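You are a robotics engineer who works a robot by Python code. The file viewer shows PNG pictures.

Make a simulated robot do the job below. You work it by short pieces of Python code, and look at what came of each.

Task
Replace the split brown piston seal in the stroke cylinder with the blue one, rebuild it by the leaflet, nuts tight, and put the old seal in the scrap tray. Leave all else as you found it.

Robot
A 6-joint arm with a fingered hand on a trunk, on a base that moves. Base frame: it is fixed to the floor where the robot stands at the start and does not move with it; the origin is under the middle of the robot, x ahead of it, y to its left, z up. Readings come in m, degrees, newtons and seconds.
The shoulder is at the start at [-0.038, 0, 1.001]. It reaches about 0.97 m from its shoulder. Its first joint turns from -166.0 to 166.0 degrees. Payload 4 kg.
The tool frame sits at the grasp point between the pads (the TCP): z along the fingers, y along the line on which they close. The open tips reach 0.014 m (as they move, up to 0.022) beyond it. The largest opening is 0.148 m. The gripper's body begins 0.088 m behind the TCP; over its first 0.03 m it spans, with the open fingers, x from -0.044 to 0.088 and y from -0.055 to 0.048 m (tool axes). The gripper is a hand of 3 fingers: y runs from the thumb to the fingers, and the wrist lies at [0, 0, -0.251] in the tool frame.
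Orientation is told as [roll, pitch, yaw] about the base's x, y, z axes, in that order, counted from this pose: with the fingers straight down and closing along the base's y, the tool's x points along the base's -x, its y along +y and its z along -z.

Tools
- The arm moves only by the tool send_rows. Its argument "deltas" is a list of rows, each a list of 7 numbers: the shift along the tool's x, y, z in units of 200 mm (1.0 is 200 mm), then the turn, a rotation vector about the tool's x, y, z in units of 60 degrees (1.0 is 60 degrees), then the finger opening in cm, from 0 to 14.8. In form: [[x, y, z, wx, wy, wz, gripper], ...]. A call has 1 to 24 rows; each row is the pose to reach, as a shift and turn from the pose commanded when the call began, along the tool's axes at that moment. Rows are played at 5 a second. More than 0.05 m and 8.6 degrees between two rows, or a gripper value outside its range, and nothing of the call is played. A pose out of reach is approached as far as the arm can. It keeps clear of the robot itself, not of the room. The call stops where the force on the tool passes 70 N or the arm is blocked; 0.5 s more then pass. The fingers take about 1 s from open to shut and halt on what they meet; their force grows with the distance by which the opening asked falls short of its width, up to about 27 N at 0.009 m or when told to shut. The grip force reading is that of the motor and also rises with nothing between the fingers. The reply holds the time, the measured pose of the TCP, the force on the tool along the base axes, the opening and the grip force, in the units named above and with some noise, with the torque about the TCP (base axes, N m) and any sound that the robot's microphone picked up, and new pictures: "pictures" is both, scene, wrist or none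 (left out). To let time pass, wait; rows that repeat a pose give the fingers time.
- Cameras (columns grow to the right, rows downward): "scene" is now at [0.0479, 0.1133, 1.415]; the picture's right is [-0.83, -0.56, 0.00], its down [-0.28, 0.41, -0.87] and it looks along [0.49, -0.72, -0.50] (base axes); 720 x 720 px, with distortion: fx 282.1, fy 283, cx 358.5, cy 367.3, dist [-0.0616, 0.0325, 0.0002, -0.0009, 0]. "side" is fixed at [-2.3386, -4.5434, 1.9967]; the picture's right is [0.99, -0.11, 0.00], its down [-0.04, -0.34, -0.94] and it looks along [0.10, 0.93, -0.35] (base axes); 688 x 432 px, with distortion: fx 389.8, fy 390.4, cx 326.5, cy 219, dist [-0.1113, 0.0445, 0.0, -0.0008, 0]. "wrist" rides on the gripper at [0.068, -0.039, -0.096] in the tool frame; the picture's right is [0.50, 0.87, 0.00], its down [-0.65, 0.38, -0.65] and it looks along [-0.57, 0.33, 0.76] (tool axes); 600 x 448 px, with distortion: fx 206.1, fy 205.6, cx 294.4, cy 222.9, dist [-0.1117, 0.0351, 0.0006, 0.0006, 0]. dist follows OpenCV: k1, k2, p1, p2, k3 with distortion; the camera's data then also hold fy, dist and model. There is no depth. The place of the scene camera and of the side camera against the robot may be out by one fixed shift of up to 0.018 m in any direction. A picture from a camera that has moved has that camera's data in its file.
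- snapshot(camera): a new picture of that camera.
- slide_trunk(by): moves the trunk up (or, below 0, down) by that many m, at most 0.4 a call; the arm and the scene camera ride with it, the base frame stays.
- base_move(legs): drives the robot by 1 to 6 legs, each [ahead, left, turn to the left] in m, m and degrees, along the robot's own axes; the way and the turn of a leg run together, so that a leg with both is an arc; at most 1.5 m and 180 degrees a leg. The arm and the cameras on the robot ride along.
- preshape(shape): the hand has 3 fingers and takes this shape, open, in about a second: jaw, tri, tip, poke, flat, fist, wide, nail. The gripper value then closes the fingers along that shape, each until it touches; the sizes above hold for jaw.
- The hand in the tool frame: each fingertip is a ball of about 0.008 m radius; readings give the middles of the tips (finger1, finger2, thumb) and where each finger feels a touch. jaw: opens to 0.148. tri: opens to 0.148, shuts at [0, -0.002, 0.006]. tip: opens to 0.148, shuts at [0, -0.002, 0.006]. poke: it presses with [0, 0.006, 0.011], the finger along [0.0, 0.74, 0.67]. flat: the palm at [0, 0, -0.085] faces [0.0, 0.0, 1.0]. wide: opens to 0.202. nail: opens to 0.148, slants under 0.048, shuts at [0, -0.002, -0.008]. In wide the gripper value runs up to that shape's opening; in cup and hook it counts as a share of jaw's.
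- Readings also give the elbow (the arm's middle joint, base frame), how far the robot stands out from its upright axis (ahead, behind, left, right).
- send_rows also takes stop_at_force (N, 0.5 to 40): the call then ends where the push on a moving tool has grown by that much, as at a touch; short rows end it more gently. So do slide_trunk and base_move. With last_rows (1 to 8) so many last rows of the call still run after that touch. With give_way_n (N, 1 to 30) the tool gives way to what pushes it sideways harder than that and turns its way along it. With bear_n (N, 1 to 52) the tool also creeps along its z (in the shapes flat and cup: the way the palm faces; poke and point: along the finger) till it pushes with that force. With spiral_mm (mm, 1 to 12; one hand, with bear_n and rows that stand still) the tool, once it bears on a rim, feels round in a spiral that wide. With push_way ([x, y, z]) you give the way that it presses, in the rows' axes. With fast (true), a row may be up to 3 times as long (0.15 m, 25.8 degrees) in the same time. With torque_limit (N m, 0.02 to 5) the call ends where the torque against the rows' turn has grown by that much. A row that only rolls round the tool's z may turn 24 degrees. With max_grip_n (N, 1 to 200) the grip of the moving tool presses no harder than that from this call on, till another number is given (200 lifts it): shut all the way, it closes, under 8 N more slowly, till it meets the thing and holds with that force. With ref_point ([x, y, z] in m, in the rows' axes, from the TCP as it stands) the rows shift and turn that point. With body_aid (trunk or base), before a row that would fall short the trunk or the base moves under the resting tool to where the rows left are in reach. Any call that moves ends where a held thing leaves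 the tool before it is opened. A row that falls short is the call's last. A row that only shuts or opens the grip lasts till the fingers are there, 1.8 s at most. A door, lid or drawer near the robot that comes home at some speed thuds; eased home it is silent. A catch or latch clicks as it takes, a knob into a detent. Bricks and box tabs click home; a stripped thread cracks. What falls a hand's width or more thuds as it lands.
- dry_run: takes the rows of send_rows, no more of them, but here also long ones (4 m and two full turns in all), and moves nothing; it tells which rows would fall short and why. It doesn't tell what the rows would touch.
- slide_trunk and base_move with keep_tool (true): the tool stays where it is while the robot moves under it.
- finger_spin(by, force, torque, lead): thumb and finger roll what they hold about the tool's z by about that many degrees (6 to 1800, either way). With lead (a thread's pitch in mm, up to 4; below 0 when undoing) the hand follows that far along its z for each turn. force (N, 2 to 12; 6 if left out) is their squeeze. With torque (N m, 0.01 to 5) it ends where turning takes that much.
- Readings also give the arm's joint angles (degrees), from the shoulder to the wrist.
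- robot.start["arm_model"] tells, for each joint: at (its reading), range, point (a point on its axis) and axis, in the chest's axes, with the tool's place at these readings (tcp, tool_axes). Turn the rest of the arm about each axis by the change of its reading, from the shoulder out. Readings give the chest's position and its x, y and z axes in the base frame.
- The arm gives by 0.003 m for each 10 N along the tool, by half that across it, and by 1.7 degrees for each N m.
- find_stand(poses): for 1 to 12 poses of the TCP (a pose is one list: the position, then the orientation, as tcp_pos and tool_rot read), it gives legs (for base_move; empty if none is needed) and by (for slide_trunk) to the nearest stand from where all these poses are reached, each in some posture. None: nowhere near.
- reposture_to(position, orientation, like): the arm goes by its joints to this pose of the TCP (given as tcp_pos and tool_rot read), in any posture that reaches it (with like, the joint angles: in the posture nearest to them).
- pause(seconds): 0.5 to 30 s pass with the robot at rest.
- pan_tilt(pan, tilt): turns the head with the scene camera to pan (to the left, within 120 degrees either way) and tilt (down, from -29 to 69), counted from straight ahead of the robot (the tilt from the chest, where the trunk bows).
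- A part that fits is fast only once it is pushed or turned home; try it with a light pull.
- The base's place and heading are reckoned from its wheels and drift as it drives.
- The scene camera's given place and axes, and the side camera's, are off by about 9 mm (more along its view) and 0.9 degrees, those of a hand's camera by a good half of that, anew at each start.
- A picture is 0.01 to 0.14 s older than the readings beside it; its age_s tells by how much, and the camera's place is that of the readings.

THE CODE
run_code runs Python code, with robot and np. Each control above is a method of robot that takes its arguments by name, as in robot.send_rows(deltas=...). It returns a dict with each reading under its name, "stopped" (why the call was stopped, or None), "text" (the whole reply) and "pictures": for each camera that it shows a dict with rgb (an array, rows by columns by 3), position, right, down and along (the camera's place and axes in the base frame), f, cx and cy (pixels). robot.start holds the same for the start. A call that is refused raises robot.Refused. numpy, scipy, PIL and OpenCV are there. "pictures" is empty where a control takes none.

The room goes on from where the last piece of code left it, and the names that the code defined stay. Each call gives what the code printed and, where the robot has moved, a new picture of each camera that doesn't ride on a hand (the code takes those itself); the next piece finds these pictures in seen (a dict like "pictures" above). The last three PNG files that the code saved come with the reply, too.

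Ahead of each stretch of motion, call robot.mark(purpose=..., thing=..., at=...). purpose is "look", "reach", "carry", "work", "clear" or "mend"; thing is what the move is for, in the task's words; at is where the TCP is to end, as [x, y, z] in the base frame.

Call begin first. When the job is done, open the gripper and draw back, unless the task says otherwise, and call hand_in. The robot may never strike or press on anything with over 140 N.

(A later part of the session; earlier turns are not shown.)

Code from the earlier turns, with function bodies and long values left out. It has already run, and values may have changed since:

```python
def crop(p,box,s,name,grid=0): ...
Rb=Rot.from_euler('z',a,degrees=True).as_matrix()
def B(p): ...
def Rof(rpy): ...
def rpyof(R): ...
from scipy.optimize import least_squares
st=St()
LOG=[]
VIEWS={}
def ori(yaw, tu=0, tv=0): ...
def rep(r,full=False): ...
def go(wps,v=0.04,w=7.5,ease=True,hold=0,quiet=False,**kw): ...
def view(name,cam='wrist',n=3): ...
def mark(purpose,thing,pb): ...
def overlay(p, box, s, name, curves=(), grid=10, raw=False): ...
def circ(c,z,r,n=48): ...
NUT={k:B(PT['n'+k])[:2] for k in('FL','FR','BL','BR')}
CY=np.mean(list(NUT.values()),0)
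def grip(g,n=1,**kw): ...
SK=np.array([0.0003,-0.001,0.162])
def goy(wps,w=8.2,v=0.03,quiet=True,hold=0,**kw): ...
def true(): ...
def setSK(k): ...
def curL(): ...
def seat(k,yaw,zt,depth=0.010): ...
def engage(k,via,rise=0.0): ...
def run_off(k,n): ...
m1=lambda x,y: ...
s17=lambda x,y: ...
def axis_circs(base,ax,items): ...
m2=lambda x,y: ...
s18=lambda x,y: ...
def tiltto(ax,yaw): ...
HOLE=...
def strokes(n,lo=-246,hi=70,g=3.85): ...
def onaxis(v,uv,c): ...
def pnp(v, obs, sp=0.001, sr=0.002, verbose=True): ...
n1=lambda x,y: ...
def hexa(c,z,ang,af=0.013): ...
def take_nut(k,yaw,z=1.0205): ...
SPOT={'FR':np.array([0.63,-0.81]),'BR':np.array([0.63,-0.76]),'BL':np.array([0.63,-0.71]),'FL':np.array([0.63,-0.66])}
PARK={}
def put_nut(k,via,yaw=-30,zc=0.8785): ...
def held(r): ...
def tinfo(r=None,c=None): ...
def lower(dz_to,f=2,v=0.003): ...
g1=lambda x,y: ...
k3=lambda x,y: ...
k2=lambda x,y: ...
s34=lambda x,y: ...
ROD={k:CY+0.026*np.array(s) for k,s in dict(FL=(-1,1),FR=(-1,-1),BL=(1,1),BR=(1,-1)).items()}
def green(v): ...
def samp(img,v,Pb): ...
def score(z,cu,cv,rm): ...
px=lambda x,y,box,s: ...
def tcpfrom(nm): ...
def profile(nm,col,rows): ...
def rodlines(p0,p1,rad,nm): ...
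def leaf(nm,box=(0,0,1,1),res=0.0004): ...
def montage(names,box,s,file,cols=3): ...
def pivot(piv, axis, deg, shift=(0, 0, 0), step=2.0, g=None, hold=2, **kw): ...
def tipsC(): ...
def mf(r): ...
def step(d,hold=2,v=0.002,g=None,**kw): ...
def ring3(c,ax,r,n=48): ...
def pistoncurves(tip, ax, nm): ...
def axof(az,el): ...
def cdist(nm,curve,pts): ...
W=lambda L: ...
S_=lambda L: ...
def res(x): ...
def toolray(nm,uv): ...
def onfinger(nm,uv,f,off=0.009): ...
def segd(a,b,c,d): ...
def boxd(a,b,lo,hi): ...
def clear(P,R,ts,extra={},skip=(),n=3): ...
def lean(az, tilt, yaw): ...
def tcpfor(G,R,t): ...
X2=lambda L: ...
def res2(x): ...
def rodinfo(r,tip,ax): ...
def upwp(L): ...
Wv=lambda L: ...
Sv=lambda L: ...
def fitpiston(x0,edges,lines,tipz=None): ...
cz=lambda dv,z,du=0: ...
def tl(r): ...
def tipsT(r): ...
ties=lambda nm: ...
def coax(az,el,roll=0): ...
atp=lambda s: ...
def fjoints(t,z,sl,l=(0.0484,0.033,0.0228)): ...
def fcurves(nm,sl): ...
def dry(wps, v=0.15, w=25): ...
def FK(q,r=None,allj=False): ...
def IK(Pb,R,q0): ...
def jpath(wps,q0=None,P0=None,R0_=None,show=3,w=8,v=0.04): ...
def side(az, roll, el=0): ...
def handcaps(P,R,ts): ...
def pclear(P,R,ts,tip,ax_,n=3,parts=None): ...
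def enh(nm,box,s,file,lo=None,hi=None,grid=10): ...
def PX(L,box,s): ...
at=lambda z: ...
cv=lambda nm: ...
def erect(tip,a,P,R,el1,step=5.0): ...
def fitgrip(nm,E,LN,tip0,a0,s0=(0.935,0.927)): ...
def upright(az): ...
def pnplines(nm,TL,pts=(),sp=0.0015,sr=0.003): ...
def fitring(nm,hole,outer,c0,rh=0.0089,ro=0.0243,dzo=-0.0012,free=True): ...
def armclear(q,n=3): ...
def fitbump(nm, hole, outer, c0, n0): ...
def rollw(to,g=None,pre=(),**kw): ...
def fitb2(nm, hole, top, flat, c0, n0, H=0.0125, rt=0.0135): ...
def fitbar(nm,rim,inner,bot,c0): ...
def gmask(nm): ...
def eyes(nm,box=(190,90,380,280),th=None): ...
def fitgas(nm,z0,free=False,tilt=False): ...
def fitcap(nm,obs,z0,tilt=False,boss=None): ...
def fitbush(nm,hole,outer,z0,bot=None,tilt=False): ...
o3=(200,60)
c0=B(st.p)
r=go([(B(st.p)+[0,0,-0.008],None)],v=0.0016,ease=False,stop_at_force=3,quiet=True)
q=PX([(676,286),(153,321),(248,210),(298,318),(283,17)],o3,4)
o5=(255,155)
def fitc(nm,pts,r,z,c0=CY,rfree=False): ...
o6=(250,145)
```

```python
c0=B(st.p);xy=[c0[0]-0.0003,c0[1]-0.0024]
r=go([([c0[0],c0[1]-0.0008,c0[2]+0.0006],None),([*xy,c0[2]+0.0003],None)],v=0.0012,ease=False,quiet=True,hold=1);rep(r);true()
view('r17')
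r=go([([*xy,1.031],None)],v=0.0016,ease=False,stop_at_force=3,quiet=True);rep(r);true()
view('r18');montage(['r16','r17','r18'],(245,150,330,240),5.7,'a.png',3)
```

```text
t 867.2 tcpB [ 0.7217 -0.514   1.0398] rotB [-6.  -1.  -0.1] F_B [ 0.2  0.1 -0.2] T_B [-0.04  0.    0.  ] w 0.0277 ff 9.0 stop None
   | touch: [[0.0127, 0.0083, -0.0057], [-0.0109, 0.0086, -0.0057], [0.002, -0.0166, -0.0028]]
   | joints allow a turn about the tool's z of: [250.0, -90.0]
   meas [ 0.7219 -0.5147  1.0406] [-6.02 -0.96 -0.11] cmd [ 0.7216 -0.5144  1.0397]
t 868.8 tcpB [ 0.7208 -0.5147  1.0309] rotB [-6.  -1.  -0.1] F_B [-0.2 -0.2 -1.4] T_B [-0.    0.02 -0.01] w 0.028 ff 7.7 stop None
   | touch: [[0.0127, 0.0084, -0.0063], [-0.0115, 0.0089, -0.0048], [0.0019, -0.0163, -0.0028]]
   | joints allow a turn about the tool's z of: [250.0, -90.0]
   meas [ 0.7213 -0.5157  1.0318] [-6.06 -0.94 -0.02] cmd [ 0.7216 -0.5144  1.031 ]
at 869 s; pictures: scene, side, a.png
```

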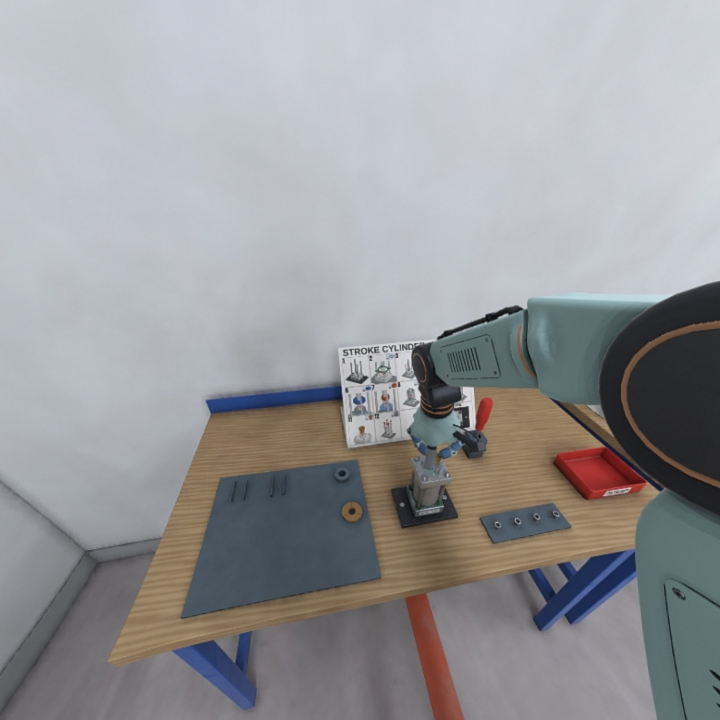

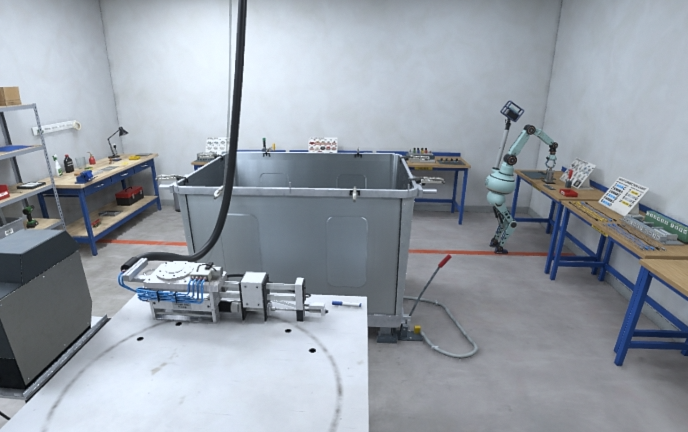

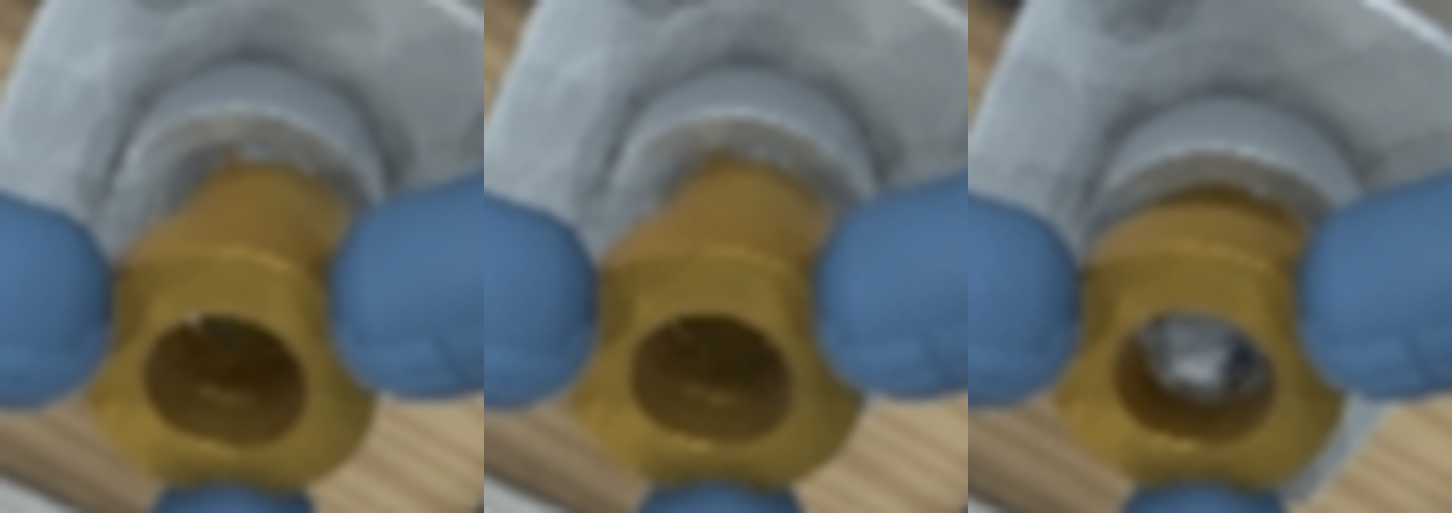

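```python
c0=B(st.p)
r=go([([c0[0],c0[1]+0.0003,1.013],None)],v=0.002,ease=False,stop_at_force=5,quiet=True);rep(r,True);true()
view('r19');montage(['r19','B8'],(230,140,340,260),5.5,'a.png',2)
```

```text
t 871.4 tcpB [ 0.7195 -0.514   1.0178] rotB [-6.1 -1.  -0.1] F_B [ 0.  -0.7  2.8] T_B [-0.04  0.04  0.  ] w 0.0284 ff 7.4 stop stopped in row 10: the force on the tool changed by as much as was asked; the commanded pose now lies on the row's line, as far along as the tool got
   | fingertips: [[0.0182, 0.0101, -0.0092], [-0.017, 0.0097, -0.009], [0.0002, -0.0212, -0.009]]
   | touch: [[0.0135, 0.0095, -0.0073], [-0.0109, 0.0093, -0.0054], [0.0022, -0.0173, -0.0041]]
   | joint angles: [-2.3, 13.2, 0.0, 105.7, -8.2, 52.3, -83.0]
   | joints allow a turn about the tool's z of: [250.0, -90.0]
   | stopped in row 10: the force on the tool changed by as much as was asked; the commanded pose now lies on the row's line, as far along as the tool got
   meas [ 0.7213 -0.5151  1.019 ] [-6.13 -0.98 -0.01] cmd [ 0.7216 -0.5142  1.0178]
at 871 s; pictures: scene, side, a.png
```

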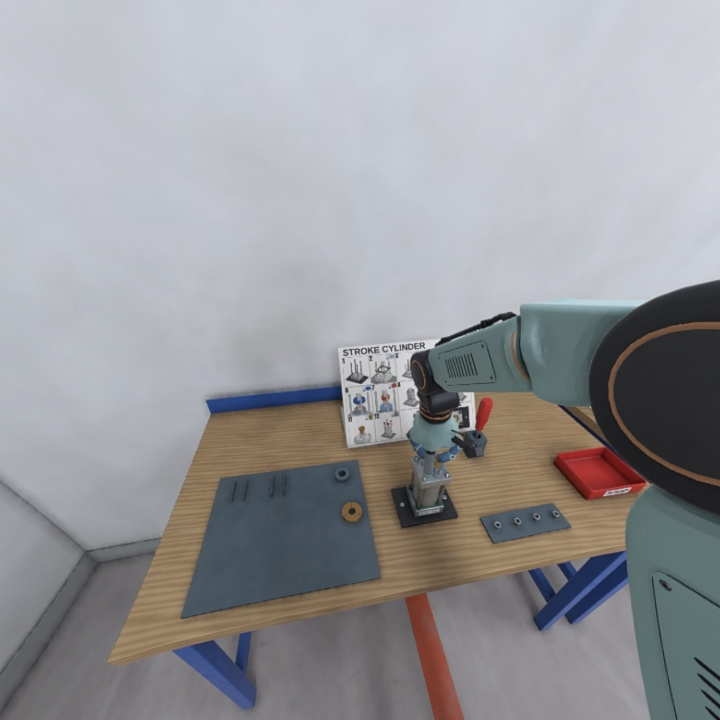

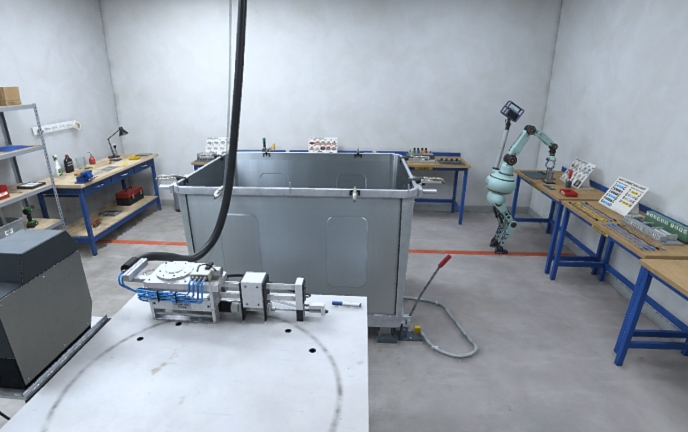

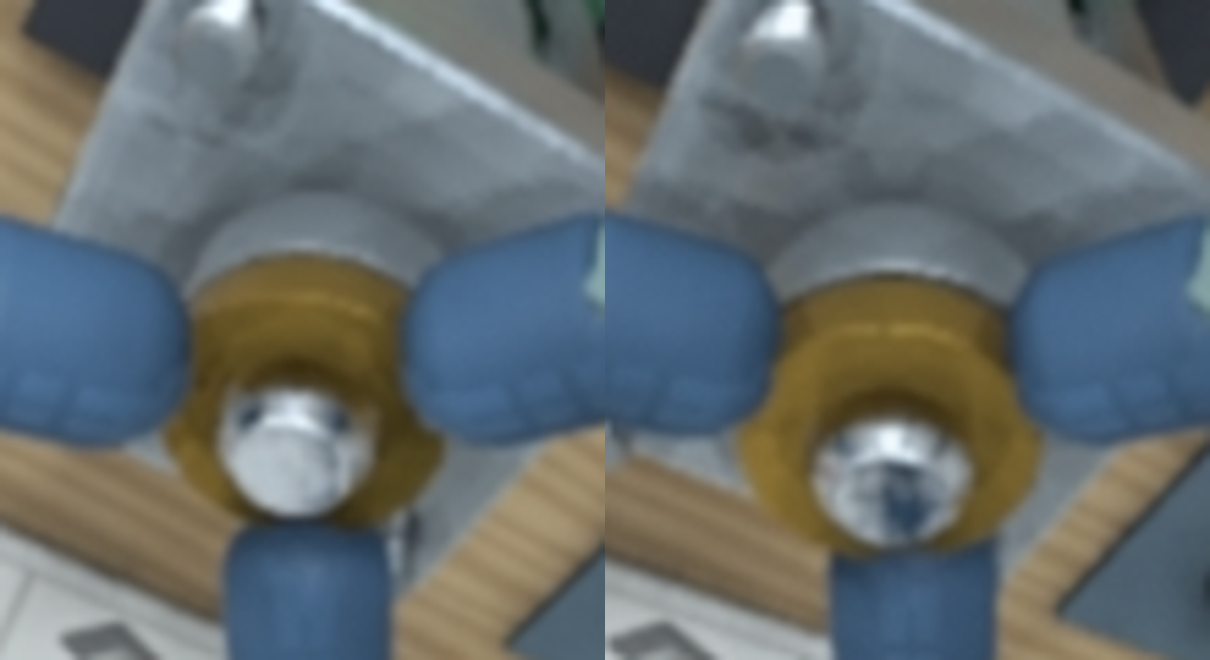

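```python
c0=B(st.p);mark('clear','brass bush',[c0[0],c0[1],1.06])
r=grip(3.9);print(r.get('touch'),r['width'])
r=go([([c0[0],c0[1]+0.001,1.04],None,4.2),([c0[0],c0[1]-0.002,1.062],ori(-5),4.6)],v=0.018,w=4,quiet=True);rep(r);st.yaw=-5
view('r20');montage(['B1','r20'],(200,80,380,270),3.8,'a.png',2)
crop(VIEWS['L1'],(0,0,600,448),2,'b.png',0)
montage(['N1','N2','N3','N4','N5','N6'],(220,130,360,270),3.3,'c.png',3)
for n in ['N1','N2','N3','N4','N5','N6','M1','M2','M3']: print(n,VIEWS[n]['state']['time_s'],B(VIEWS[n]['tcp']),rpyof(Rb.T@VIEWS[n]['Rt']).round(0),VIEWS[n]['state']['shape'],VIEWS[n]['state']['fingertips'],VIEWS[n]['state'].get('touch'))
print(NUT,SPOT,SK,HOLE)
```

```text
None 0.0377
t 873.9 tcpB [ 0.7202 -0.5157  1.0613] rotB [ 0.4  0.  -5.2] F_B [-0.4  0.2 -0.4] T_B [-0.   -0.03  0.  ] w 0.0473 ff 0.2 stop None
   | joints allow a turn about the tool's z of: [260.0, -80.0]
N1 354.5 [ 0.6946 -0.5406  1.0517] [  0.  -0. -45.] tip [[0.0188, 0.01, 0.0061], [-0.0204, 0.0112, 0.0062], [-0.0006, -0.0216, 0.0066]] None
N2 358.6 [ 0.6944 -0.5399  1.0332] [ -0.   0. -55.] tip [[0.0106, 0.0051, 0.0048], [-0.0099, 0.0066, 0.0046], [0.0002, -0.0122, 0.0049]] [[0.0058, 0.0032, 0.0051], [-0.0053, 0.004, 0.0043], [-0.0001, -0.0062, 0.005]]
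N3 363.8 [ 0.6291 -0.8091  0.8804] [ -0.   0. -30.] tip [[0.0149, 0.0088, 0.0052], [-0.0146, 0.0093, 0.0057], [0.0003, -0.0196, 0.0055]] None
N4 366.4 [ 0.6933 -0.4872  1.0416] [  0.   0. -15.] tip [[0.0189, 0.0103, 0.0076], [-0.0193, 0.0113, 0.0062], [0.0001, -0.0227, 0.0058]] None
N5 377.5 [ 0.7459 -0.4876  1.0468] [ 0.  0. 15.] tip [[0.018, 0.0101, 0.0054], [-0.0198, 0.011, 0.0058], [0.0001, -0.0217, 0.0061]] None
N6 381.1 [ 0.7471 -0.4868  1.02  ] [ 0.  0. 15.] tip [[0.0126, 0.0053, 0.0051], [-0.0093, 0.0059, 0.0052], [-0.0002, -0.0134, 0.0045]] [[0.0075, 0.0021, 0.0056], [-0.0031, 0.0044, 0.0062], [-0.0001, -0.0067, 0.0049]]
M1 266.7 [ 0.7466 -0.4871  1.1651] [ -0.  -0. 165.] tip [[0.0097, 0.0048, 0.0075], [-0.0098, 0.0045, 0.0075], [-0.0003, -0.0039, 0.0061]] None
M2 271.7 [ 0.7384 -0.5126  1.1647] [-10.   0. 165.] tip [[0.0258, 0.0152, 0.0063], [-0.0262, 0.0161, 0.0067], [0.0004, -0.0311, 0.006]] None
M3 275.4 [ 0.7475 -0.4894  1.1652] [ -0.   0. 165.] tip [[0.0194, 0.0083, 0.0037], [-0.0155, 0.0109, 0.0031], [-0.0001, -0.0218, 0.0053]] [[0.0152, 0.0057, 0.0041], [-0.0108, 0.0102, 0.0031], [-0.0005, -0.0154, 0.0051]]
{'FL': array([ 0.6953, -0.4881]), 'FR': array([ 0.6952, -0.5405]), 'BL': array([ 0.7477, -0.4882]), 'BR': array([ 0.7479, -0.5406])} {'FR': array([ 0.63, -0.81]), 'BR': array([ 0.63, -0.76]), 'BL': array([ 0.63, -0.71]), 'FL': array([ 0.63, -0.66])} [ 0.0004 -0.0008  0.162 ] [ 0.8486 -0.714   0.9335]
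at 874 s; pictures: scene, side, a.png, b.png, c.png
```

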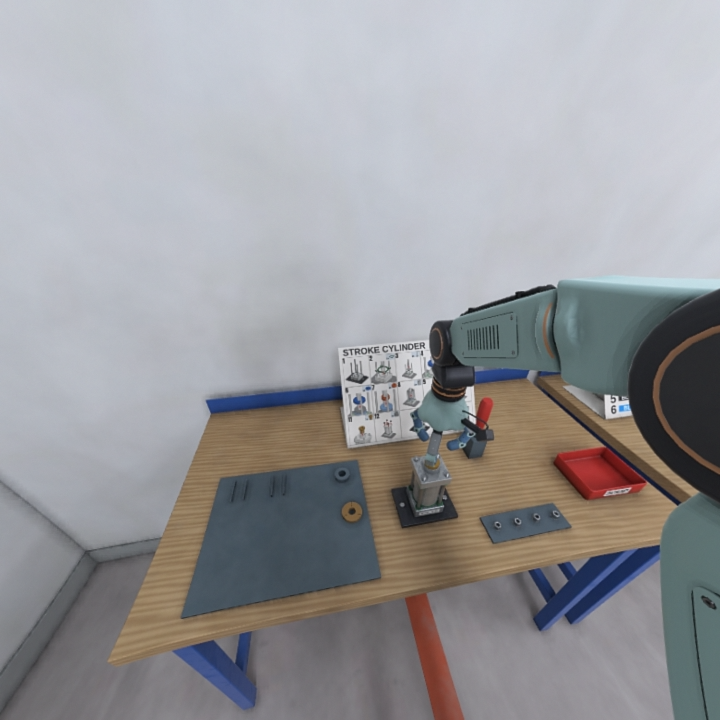

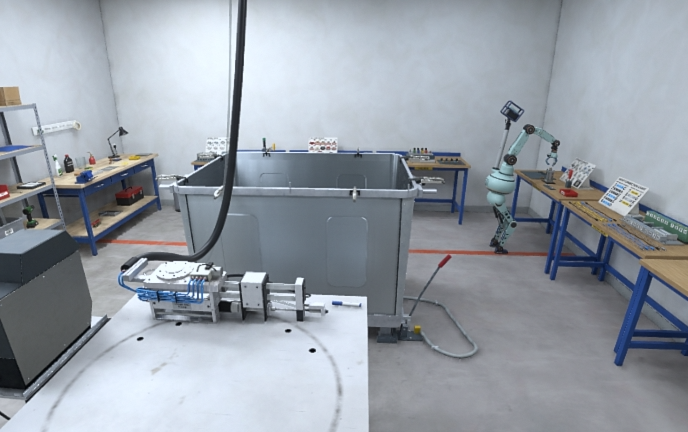

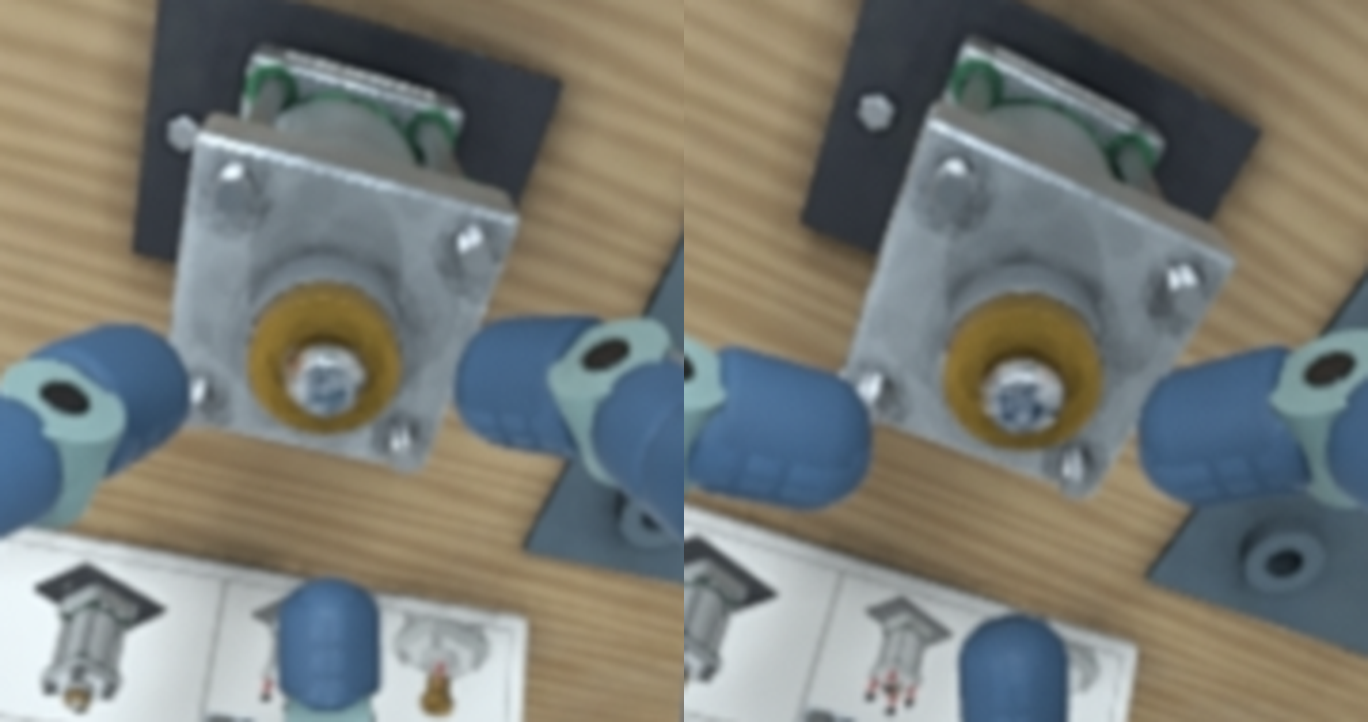

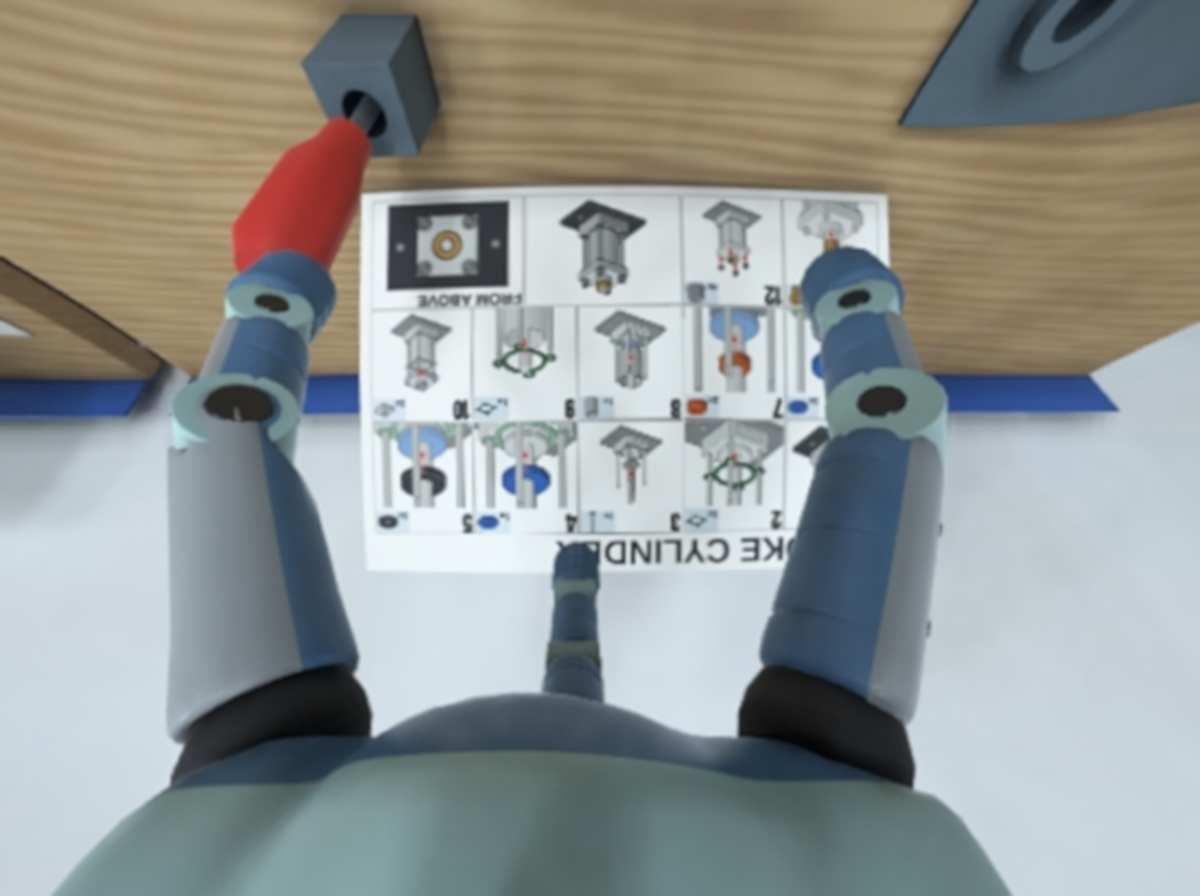

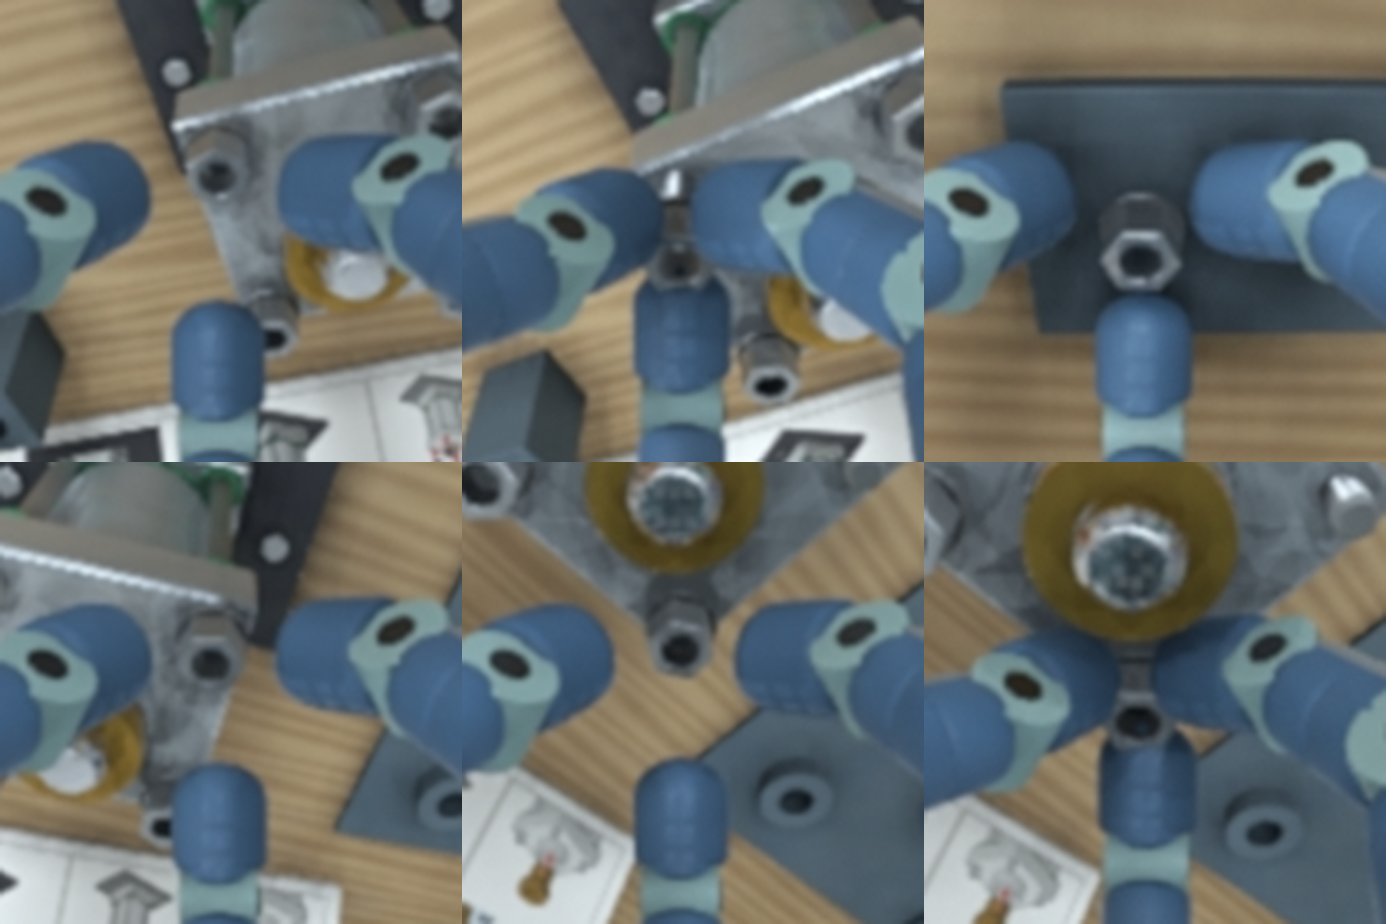

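```python
for L in LOG:
    if 20<=L['time_s']<=403: 
        print(L['time_s'],B(np.array(L['tcp_pos'])),rpyof(Rb.T@Rof(L['tool_rot'])).round(0),B(np.array(L['wrist_force'])).round(1),B(np.array(L['wrist_torque'])).round(2),L['width'],L['finger_force'],(L['stopped'] or '')[:60]) if (L['time_s']<135 or L['time_s']>335) else None
```

```text
24.5 [ 0.6915 -0.4887  1.0179] [  0.   0. -15.] [ 2.4  0.2 -0.5] [ 0.01  0.03 -0.01] 0.0259 0.0 
26.2 [ 0.6898 -0.4898  1.0192] [  0.   0. -15.] [-2.3 -0.2  0.6] [ 0.01  0.   -0.01] 0.0104 4.5 
27.1 [ 0.6899 -0.489   1.0181] [ -0.   0. -15.] [-9.  -1.   0.2] [-0.02  0.05 -0.05] 0.01 27.0 
27.7 [ 0.69   -0.4891  1.0183] [-0.  0. -9.] [-9.2 -2.6 -0.1] [ 0.01  0.02 -0.04] 0.01 27.6 
28.2 [ 0.6905 -0.4893  1.0186] [-0.  0. -3.] [-8.3 -1.4 -1.5] [-0.03  0.05 -0.01] 0.01 27.0 
30.3 [ 0.6951 -0.4879  1.0182] [  0.   0. -15.] [-0.7  1.  -0.4] [-0.04 -0.04 -0.01] 0.0183 0.0 
49.8 [ 0.7504 -0.5307  1.0861] [ -0.   0. -25.] [-0.1 -0.   0.2] [ 0.01 -0.03  0.01] 0.0659 0.1 
51.7 [ 0.8355 -0.7017  1.1027] [  0.   0. -48.] [ 0.5  0.3 -0.1] [0.01 0.   0.02] 0.0591 0.1 
54.2 [ 0.8471 -0.7154  1.0297] [ -0.  -0. -50.] [0.9 1.  0.3] [-0.    0.02  0.  ] 0.0435 0.0 
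57.8 [ 0.8473 -0.7155  1.0295] [ -0.  -0. -50.] [-0.2 -0.   0.1] [ 0.01 -0.03  0.02] 0.0265 27.3 
59.4 [ 0.8476 -0.714   1.1287] [ -0.  -0. -50.] [-0.4 -0.4 -1. ] [-0.02 -0.01  0.  ] 0.0272 26.9 
64.6 [ 0.6962 -0.4899  1.1983] [  0.  -0. 125.] [ 0.2  0.4 -1.9] [0.03 0.01 0.02] 0.0268 26.6 
65.7 [ 0.6947 -0.487   1.1815] [  0.   0. 120.] [-0.  -0.4 -1.4] [-0.02  0.01  0.02] 0.0271 26.6 
67.1 [ 0.6962 -0.4879  1.1748] [  0.   0. 120.] [ 0.1  0.7 -0.8] [0.   0.   0.01] 0.0271 26.5 stopped in row 5: the force on the tool changed by as much a
69.6 [ 0.694  -0.4859  1.172 ] [ -0.   0. 180.] [-0.8 -0.5  3.7] [ 0.03  0.01 -0.09] 0.0272 26.9 
70.7 [ 0.6943 -0.4855  1.1701] [   0.    0. -160.] [-0.2  0.2 -0.7] [-0.01 -0.06  0.  ] 0.0269 27.1 
71.8 [ 0.6917 -0.4863  1.1657] [   0.    0. -140.] [-0.8 -0.7  0.2] [-0.04  0.05 -0.03] 0.027 26.7 
72.9 [ 0.6928 -0.4862  1.1641] [   0.    0. -120.] [-0.1 -0.7  0.1] [-0.03 -0.02  0.02] 0.027 27.0 
73.5 [ 0.6932 -0.4883  1.1644] [   0.    0. -120.] [-0.2 -0.  -1.9] [ 0.05  0.01 -0.04] 0.0271 26.9 
75.8 [ 0.6935 -0.4882  1.1642] [ 0.  0. 72.] [ 1.4 -0.3  0.4] [-0.03  0.   -0.04] 0.0271 27.3 
79.9 [ 0.6934 -0.4878  1.1642] [ -0.  -0. 112.] [ 0.3  1.1 -0.5] [ 0.    0.   -0.03] 0.0381 0.1 
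83.6 [ 0.6933 -0.4878  1.164 ] [ 0.  0. 72.] [-0.1  0.3  0.2] [-0.02  0.02 -0.03] 0.0312 26.8 
85.3 [ 0.7061 -0.4982  1.2158] [ 0.  0. 72.] [-0.3 -0.6 -0.9] [ 0.   -0.02  0.02] 0.0311 27.0 
89.5 [ 0.7485 -0.5401  1.1861] [  0.   0. -70.] [ 0.4 -0.4 -1.6] [ 0.01 -0.03  0.  ] 0.0311 27.2 
91.2 [ 0.7485 -0.5401  1.1727] [  0.   0. -70.] [-0.6  0.2  1.1] [0.02 0.04 0.  ] 0.0312 27.4 stopped in row 6: the force on the tool changed by as much a
94.0 [ 0.7461 -0.5381  1.1709] [-0. -0.  2.] [-0.4  0.3  3.6] [-0.01 -0.04 -0.05] 0.0308 26.8 
96.5 [ 0.7455 -0.5389  1.1633] [-0.  0. 70.] [ 0.5 -0.7 -0.1] [-0.03  0.    0.01] 0.0313 27.5 
97.0 [ 0.7447 -0.5403  1.1629] [ 0. -0. 70.] [ 0.3 -0.6 -1.9] [ 0.02 -0.01 -0.06] 0.0313 27.1 
100.9 [ 0.7467 -0.5414  1.1639] [ -0.  -0. 114.] [-0.4  0.1  0.2] [ 0.04 -0.01 -0.02] 0.0372 0.0 
104.7 [ 0.7468 -0.5406  1.1631] [ 0. -0. 70.] [-0.1 -0.4 -0.4] [-0.07  0.04 -0.01] 0.0283 19.1 
108.8 [ 0.7464 -0.5409  1.1631] [ -0.  -0. 114.] [0.6 0.8 0. ] [-0.03  0.03 -0.01] 0.0388 0.1 
112.5 [ 0.746  -0.5396  1.1641] [ 0. -0. 70.] [0.  0.5 0.6] [-0.02 -0.02 -0.03] 0.031 27.0 
116.2 [ 0.7458 -0.5392  1.1645] [ -0.  -0. 113.] [-0.7  0.5 -0.9] [ 0.   -0.02 -0.02] 0.0391 0.0 
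120.1 [ 0.746  -0.5396  1.1646] [-0. -1. 70.] [-0.6 -0.  -0.4] [ 0.   -0.01  0.  ] 0.027 26.5 
124.1 [ 0.7461 -0.5396  1.1644] [ -0.  -0. 114.] [0.5 0.7 0. ] [-0.02  0.04 -0.06] 0.0366 0.1 
128.2 [ 0.7459 -0.5395  1.1641] [-0. -0. 70.] [-0.1 -0.5 -0.3] [-0.02 -0.02 -0.02] 0.0264 27.3 
132.3 [ 0.7458 -0.5393  1.1643] [ -0.  -0. 113.] [ 0.3 -0.  -0.4] [ 0.02  0.02 -0.02] 0.0369 0.0 
339.2 [ 0.694  -0.4863  1.1629] [  0.  -0. 114.] [ 0.2 -0.4  0.2] [-0.02 -0.02  0.05] 0.0376 0.0 
343.2 [ 0.6945 -0.4868  1.1619] [ 0. -0. 70.] [ 0.3  0.1 -0.1] [0.02 0.   0.02] 0.0259 27.0 
347.0 [ 0.8492 -0.7124  1.0996] [ -0.  -0. -50.] [ 0.4 -0.  -0.6] [-0.01 -0.01 -0.03] 0.0259 27.1 
348.0 [ 0.8477 -0.7115  1.0871] [ -0.  -0. -50.] [-0.5 -0.1 -1. ] [ 0.01 -0.02 -0.02] 0.0261 26.4 
349.2 [ 0.8483 -0.713   1.0312] [ -0.  -0. -50.] [ 0.  -1.2 -0.9] [0.01 0.02 0.  ] 0.0261 27.4 
350.6 [ 0.8477 -0.7137  1.0227] [ -0.  -0. -50.] [ 0.4 -0.3  0.3] [-0.01 -0.01  0.04] 0.0261 27.0 stopped in row 4: the force on the tool changed by as much a
354.5 [ 0.6946 -0.5406  1.0517] [  0.  -0. -45.] [-0.4  0.  -0.1] [-0.01  0.02  0.02] 0.029 0.0 
356.0 [ 0.694  -0.5406  1.0198] [ -0.   0. -55.] [-0.1 -0.5  0.4] [ 0.01  0.   -0.04] 0.0276 0.0 
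358.6 [ 0.6944 -0.5399  1.0332] [ -0.   0. -55.] [0.3 0.2 0.2] [ 0.03  0.03 -0.03] 0.0104 10.0 
361.1 [ 0.6297 -0.8091  0.8873] [  0.   0. -30.] [-0.3  0.6  0.3] [ 0.01 -0.03 -0.05] 0.0111 10.1 
362.4 [ 0.6291 -0.8091  0.8805] [  0.   0. -30.] [-0.5 -0.2  0. ] [ 0.02 -0.06  0.01] 0.0106 9.7 stopped in row 4: the force on the tool changed by as much a
366.4 [ 0.6933 -0.4872  1.0416] [  0.   0. -15.] [ 0.2 -1.1  0.4] [ 0.   -0.02  0.01] 0.0281 0.1 
367.6 [ 0.6941 -0.4878  1.0195] [  0.   0. -18.] [ 0.7  0.  -0.7] [ 0.01 -0.01  0.02] 0.0273 0.0 
370.2 [ 0.6945 -0.4872  1.0334] [  0.   0. -18.] [-0.2 -0.2  0.9] [ 0.01 -0.01  0.02] 0.0083 7.3 
372.5 [ 0.6272 -0.6605  0.888 ] [  0.   0. -30.] [ 0.2  0.7 -0.7] [-0.02  0.02  0.02] 0.0095 7.1 
373.8 [ 0.6288 -0.6594  0.8813] [ -0.   0. -30.] [0.  0.4 0.6] [0.03 0.01 0.  ] 0.009 7.9 stopped in row 4: the force on the tool changed by as much a
377.5 [ 0.7459 -0.4876  1.0468] [ 0.  0. 15.] [-0.5 -0.3 -0.2] [-0.01 -0.    0.02] 0.0273 0.1 
378.6 [ 0.7468 -0.4869  1.0195] [ 0. -0. 15.] [-0.5  0.5 -0.5] [ 0.02 -0.01 -0.02] 0.0275 0.1 
381.1 [ 0.7471 -0.4868  1.02  ] [ 0.  0. 15.] [1.  0.1 0. ] [ 0.02 -0.03  0.02] 0.0109 9.5 stopped in row 2: the force on the tool changed by as much a
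382.2 [ 0.7471 -0.4869  1.0193] [ 0. -0. 35.] [0.5 0.6 0.1] [-0.03 -0.02  0.02] 0.0095 7.0 
383.5 [ 0.7455 -0.4876  1.031 ] [ 0. -0. 35.] [ 0.1 -0.4 -0.3] [-0.01  0.02 -0.02] 0.0094 7.5 
386.2 [ 0.6288 -0.7074  0.8885] [ 0.  0. 30.] [-1.1 -0.9 -0.3] [-0.02 -0.01 -0.02] 0.0091 9.9 
387.6 [ 0.6288 -0.7095  0.8819] [-0.  0. 30.] [ 0.3 -0.6  1. ] [-0.03 -0.02  0.01] 0.0096 10.1 stopped in row 4: the force on the tool changed by as much a
391.0 [ 0.7475 -0.5389  1.0447] [-0.  0. 34.] [ 0.5 -0.6  0.9] [ 0.01 -0.01 -0.02] 0.0284 0.0 
392.2 [ 0.7458 -0.5395  1.0207] [-0. -0. 34.] [1.1 0.2 0.5] [-0.03 -0.02  0.01] 0.0277 0.1 
394.5 [ 0.7457 -0.5396  1.0206] [ 0.  0. 50.] [ 0.4  0.5 -0.5] [-0.04  0.03  0.02] 0.0102 9.9 
395.7 [ 0.7465 -0.5396  1.0334] [ 0.  0. 50.] [-0.8 -0.2  0.1] [ 0.02  0.01 -0.02] 0.0101 10.3 
398.2 [ 0.6268 -0.7602  0.8852] [ 0. -0. 30.] [-0.   1.1  0.4] [-0.03 -0.01  0.01] 0.0107 10.4 
399.4 [ 0.6279 -0.7593  0.8809] [ 0. -0. 30.] [-0.   0.2  0.2] [-0.02 -0.01  0.  ] 0.0108 10.0 stopped in row 4: the force on the tool changed by as much a
at 874 s; pictures: none, as the robot has not moved
```

```python
names=['D1','D2','D3','D4','D5','D6','D7','D8','D9','D10','D11','D12','D13','H0','H1']
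montage(names,(200,110,380,300),1.6,'a.png',5)
for n in names: print(n,VIEWS[n]['state']['time_s'],B(VIEWS[n]['tcp']),rpyof(Rb.T@VIEWS[n]['Rt']).round(0),VIEWS[n]['state']['width'])
for L in LOG:
    if 135<=L['time_s']<=340: 
        print(L['time_s'],B(np.array(L['tcp_pos'])),rpyof(Rb.T@Rof(L['tool_rot'])).round(0)[2],B(np.array(L['wrist_force'])).round(1),B(np.array(L['wrist_torque'])).round(2)[2],L['width'],(L['stopped'] or '')[:50]) if L['finger_force']>5 else None
```

```text
D1 51.7 [ 0.8355 -0.7017  1.1027] [  0.   0. -48.] 0.0591
D2 56.5 [ 0.8468 -0.7154  1.0296] [ -0.  -0. -50.] 0.0435
D3 59.4 [ 0.8476 -0.714   1.1287] [ -0.  -0. -50.] 0.0272
D4 64.6 [ 0.6962 -0.4899  1.1983] [  0.  -0. 125.] 0.0268
D5 67.1 [ 0.6962 -0.4879  1.1748] [  0.   0. 120.] 0.0271
D6 72.9 [ 0.6928 -0.4862  1.1641] [   0.    0. -120.] 0.027
D7 76.8 [ 0.6934 -0.4882  1.1642] [ 0.  0. 72.] 0.0326
D8 85.3 [ 0.7061 -0.4982  1.2158] [ 0.  0. 72.] 0.0311
D9 96.5 [ 0.7455 -0.5389  1.1633] [-0.  0. 70.] 0.0313
D10 128.2 [ 0.7459 -0.5395  1.1641] [-0. -0. 70.] 0.0264
D11 146.8 [ 0.7225 -0.5408  1.2042] [ 0. -0. 20.] 0.0311
D12 347.0 [ 0.8492 -0.7124  1.0996] [ -0.  -0. -50.] 0.0259
D13 351.8 [ 0.8477 -0.7136  1.0225] [ -0.  -0. -50.] 0.0519
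H0 136.5 [ 0.7466 -0.5413  1.1628] [-0. -0. 70.] 0.027
H1 144.5 [ 0.7467 -0.5406  1.1624] [ 0. -0. 70.] 0.0311
136.5 [ 0.7466 -0.5413  1.1628] 70.0 [ 0.   0.9 -0.2] -0.01 0.027 
144.5 [ 0.7467 -0.5406  1.1624] 70.0 [ 0.7 -1.1  0. ] -0.03 0.0311 
146.8 [ 0.7225 -0.5408  1.2042] 20.0 [ 0.4 -0.1 -0.7] 0.0 0.0311 
149.7 [ 0.6931 -0.5418  1.1784] -70.0 [ 0.1 -0.6 -1.4] 0.01 0.0311 
151.2 [ 0.6946 -0.5408  1.1678] -70.0 [ 0.4 -0.   0.6] 0.0 0.0311 stopped in row 5: the force on the tool changed by
154.1 [ 0.6946 -0.5396  1.1648] 1.0 [ 1.  -0.4 -0.4] -0.14 0.0317 
156.6 [ 0.6932 -0.5399  1.163 ] 70.0 [-0.2 -0.6  3.5] -0.06 0.0318 
164.5 [ 0.6924 -0.5403  1.1658] 154.0 [-0.   0.2 -1.7] -0.06 0.0272 
167.5 [ 0.6945 -0.5405  1.1664] 70.0 [ 0.7 -0.8 -1. ] -0.04 0.0271 
175.9 [ 0.6928 -0.5411  1.1658] 70.0 [0.6 0.7 2.5] -0.05 0.0276 
183.9 [ 0.6934 -0.5387  1.1645] 70.0 [0.9 0.3 0.5] -0.01 0.0277 
191.7 [ 0.6945 -0.5405  1.1653] 70.0 [ 0.8 -0.   0.9] -0.03 0.0316 
199.7 [ 0.693  -0.5402  1.1657] 70.0 [ 0.4  0.5 -0.7] 0.0 0.0252 
204.0 [ 0.7481 -0.4878  1.1803] -70.0 [-0.5  0.3 -1.6] -0.01 0.0252 
205.5 [ 0.7481 -0.4879  1.1705] -70.0 [-0.3  0.3 -0.1] 0.02 0.0253 stopped in row 5: the force on the tool changed by
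208.3 [ 0.7456 -0.4871  1.1685] 2.0 [-0.2  0.5  3.2] -0.11 0.0253 
210.8 [ 0.7462 -0.4884  1.1646] 70.0 [ 0.3 -0.9  1.1] 0.0 0.0259 
220.2 [ 0.7461 -0.4869  1.1651] 70.0 [-0.3 -0.7  0.1] -0.04 0.0291 
228.0 [ 0.7467 -0.4888  1.1645] 70.0 [ 0.1 -0.3  0.9] -0.02 0.0291 
235.9 [ 0.7469 -0.489   1.1647] 70.0 [-1.3  0.2  0.9] -0.01 0.0281 
244.0 [ 0.7457 -0.4886  1.1654] 70.0 [-0.6 -0.1 -0.4] 0.0 0.0302 
251.6 [ 0.7462 -0.4888  1.1667] 70.0 [-0.2 -0.4  0. ] 0.02 0.0292 
259.4 [ 0.7453 -0.4897  1.1649] 70.0 [-1.1 -4.3 -0.1] -0.03 0.0145 
267.8 [ 0.7505 -0.478   1.1644] 165.0 [ 0.3 -0.1  0.5] 0.03 0.0001 
275.4 [ 0.7475 -0.4894  1.1652] 165.0 [-0.7  0.6 -1.7] 0.01 0.0301 
277.6 [ 0.6959 -0.4904  1.1841] 115.0 [-0.4  0.3 -1.8] -0.03 0.0297 
279.3 [ 0.6964 -0.4887  1.1719] 115.0 [-0.2 -0.1  0.6] 0.0 0.0298 stopped in row 6: the force on the tool changed by
282.1 [ 0.6949 -0.4867  1.1661] -173.0 [-0.2  1.   0.3] 0.0 0.0298 
283.9 [ 0.6946 -0.4877  1.1625] -130.0 [-0.3  0.7 -0.9] -0.01 0.0297 
286.1 [ 0.6949 -0.4871  1.1627] 70.0 [ 0.2 -1.4 -0.1] 0.0 0.03 
292.1 [ 0.6928 -0.4876  1.1622] 70.0 [ 0.4 -0.1  0.3] 0.02 0.0321 
299.3 [ 0.6954 -0.4869  1.1634] 70.0 [-0.2  0.9 -0.3] 0.02 0.0318 
306.5 [ 0.6944 -0.4888  1.1622] 70.0 [-0.1  0.3  0. ] 0.01 0.0328 
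310.5 [ 0.8469 -0.7141  1.1032] -50.0 [ 0.4 -0.2 -1.6] 0.03 0.0328 
315.6 [ 0.6969 -0.4901  1.1887] 119.0 [ 0.   0.5 -1. ] 0.0 0.0328 
316.2 [ 0.6943 -0.486   1.1865] 115.0 [-0.8  1.  -1.7] 0.01 0.0328 
317.8 [ 0.694  -0.4886  1.1742] 115.0 [-0.6 -0.   0.3] 0.01 0.0329 stopped in row 6: the force on the tool changed by
320.6 [ 0.6931 -0.4875  1.1632] -173.0 [0.1 0.3 0.2] 0.02 0.0329 
322.6 [ 0.6932 -0.4873  1.1628] -130.0 [-0.7 -0.2  2.6] -0.04 0.0328 
324.7 [ 0.6927 -0.4873  1.1631] 70.0 [0.3 0.2 5.7] 0.03 0.0328 
334.6 [ 0.6941 -0.4864  1.1628] 70.0 [-0.9  0.2 -0.1] -0.02 0.0267
at 874 s; pictures: a.png
```

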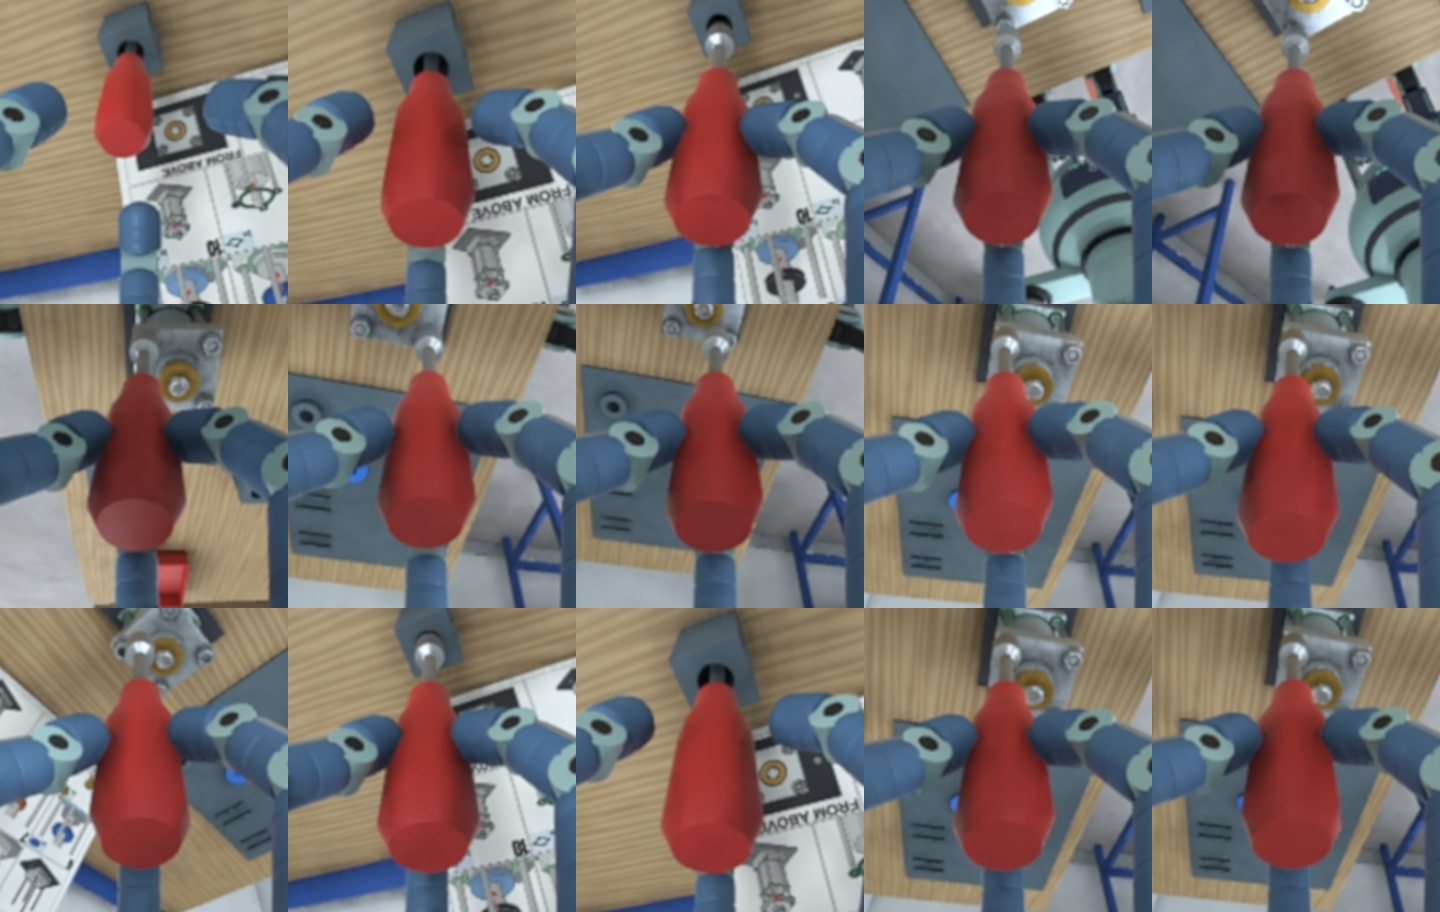

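```python
mark('reach','front-left nut',PARK['FL'][0])
r=robot.preshape(shape='tip');st.r=r;st.g=14.8;SHP='tip'
p=PARK['FL'][0]
r=goy([([0.69,-0.575,1.05],-15,7.0),([p[0]+0.004,p[1]+0.008,0.95],-30,2.8),([p[0],p[1]+0.0005,0.905],-30,2.8)],v=0.035);rep(r,True);true()
view('s0');overlay('s0',(230,130,350,250),7,'a.png',[circ(p,0.8785,0.0065),circ(p,0.8785,0.004),circ(p,0.866,0.008)])
```

```text
t 877.1 tcpB [ 0.626  -0.6571  0.9039] rotB [  0.2   0.3 -30.2] F_B [ 0.8 -0.5  0.7] T_B [ 0.02  0.01 -0.01] w 0.0341 ff 3.9 stop None
   | fingertips: [[0.0183, 0.0105, 0.0041], [-0.0179, 0.0104, 0.0058], [0.0003, -0.0266, 0.0052]]
   | joint angles: [22.5, 18.8, 0.0, 122.2, 6.3, 31.7, -87.9]
   | joints allow a turn about the tool's z of: [260.0, -80.0]
   meas [ 0.6274 -0.6582  0.905 ] [  0.12   0.31 -30.1 ] cmd [ 0.6301 -0.6592  0.905 ]
at 877 s; pictures: scene, side, a.png
```

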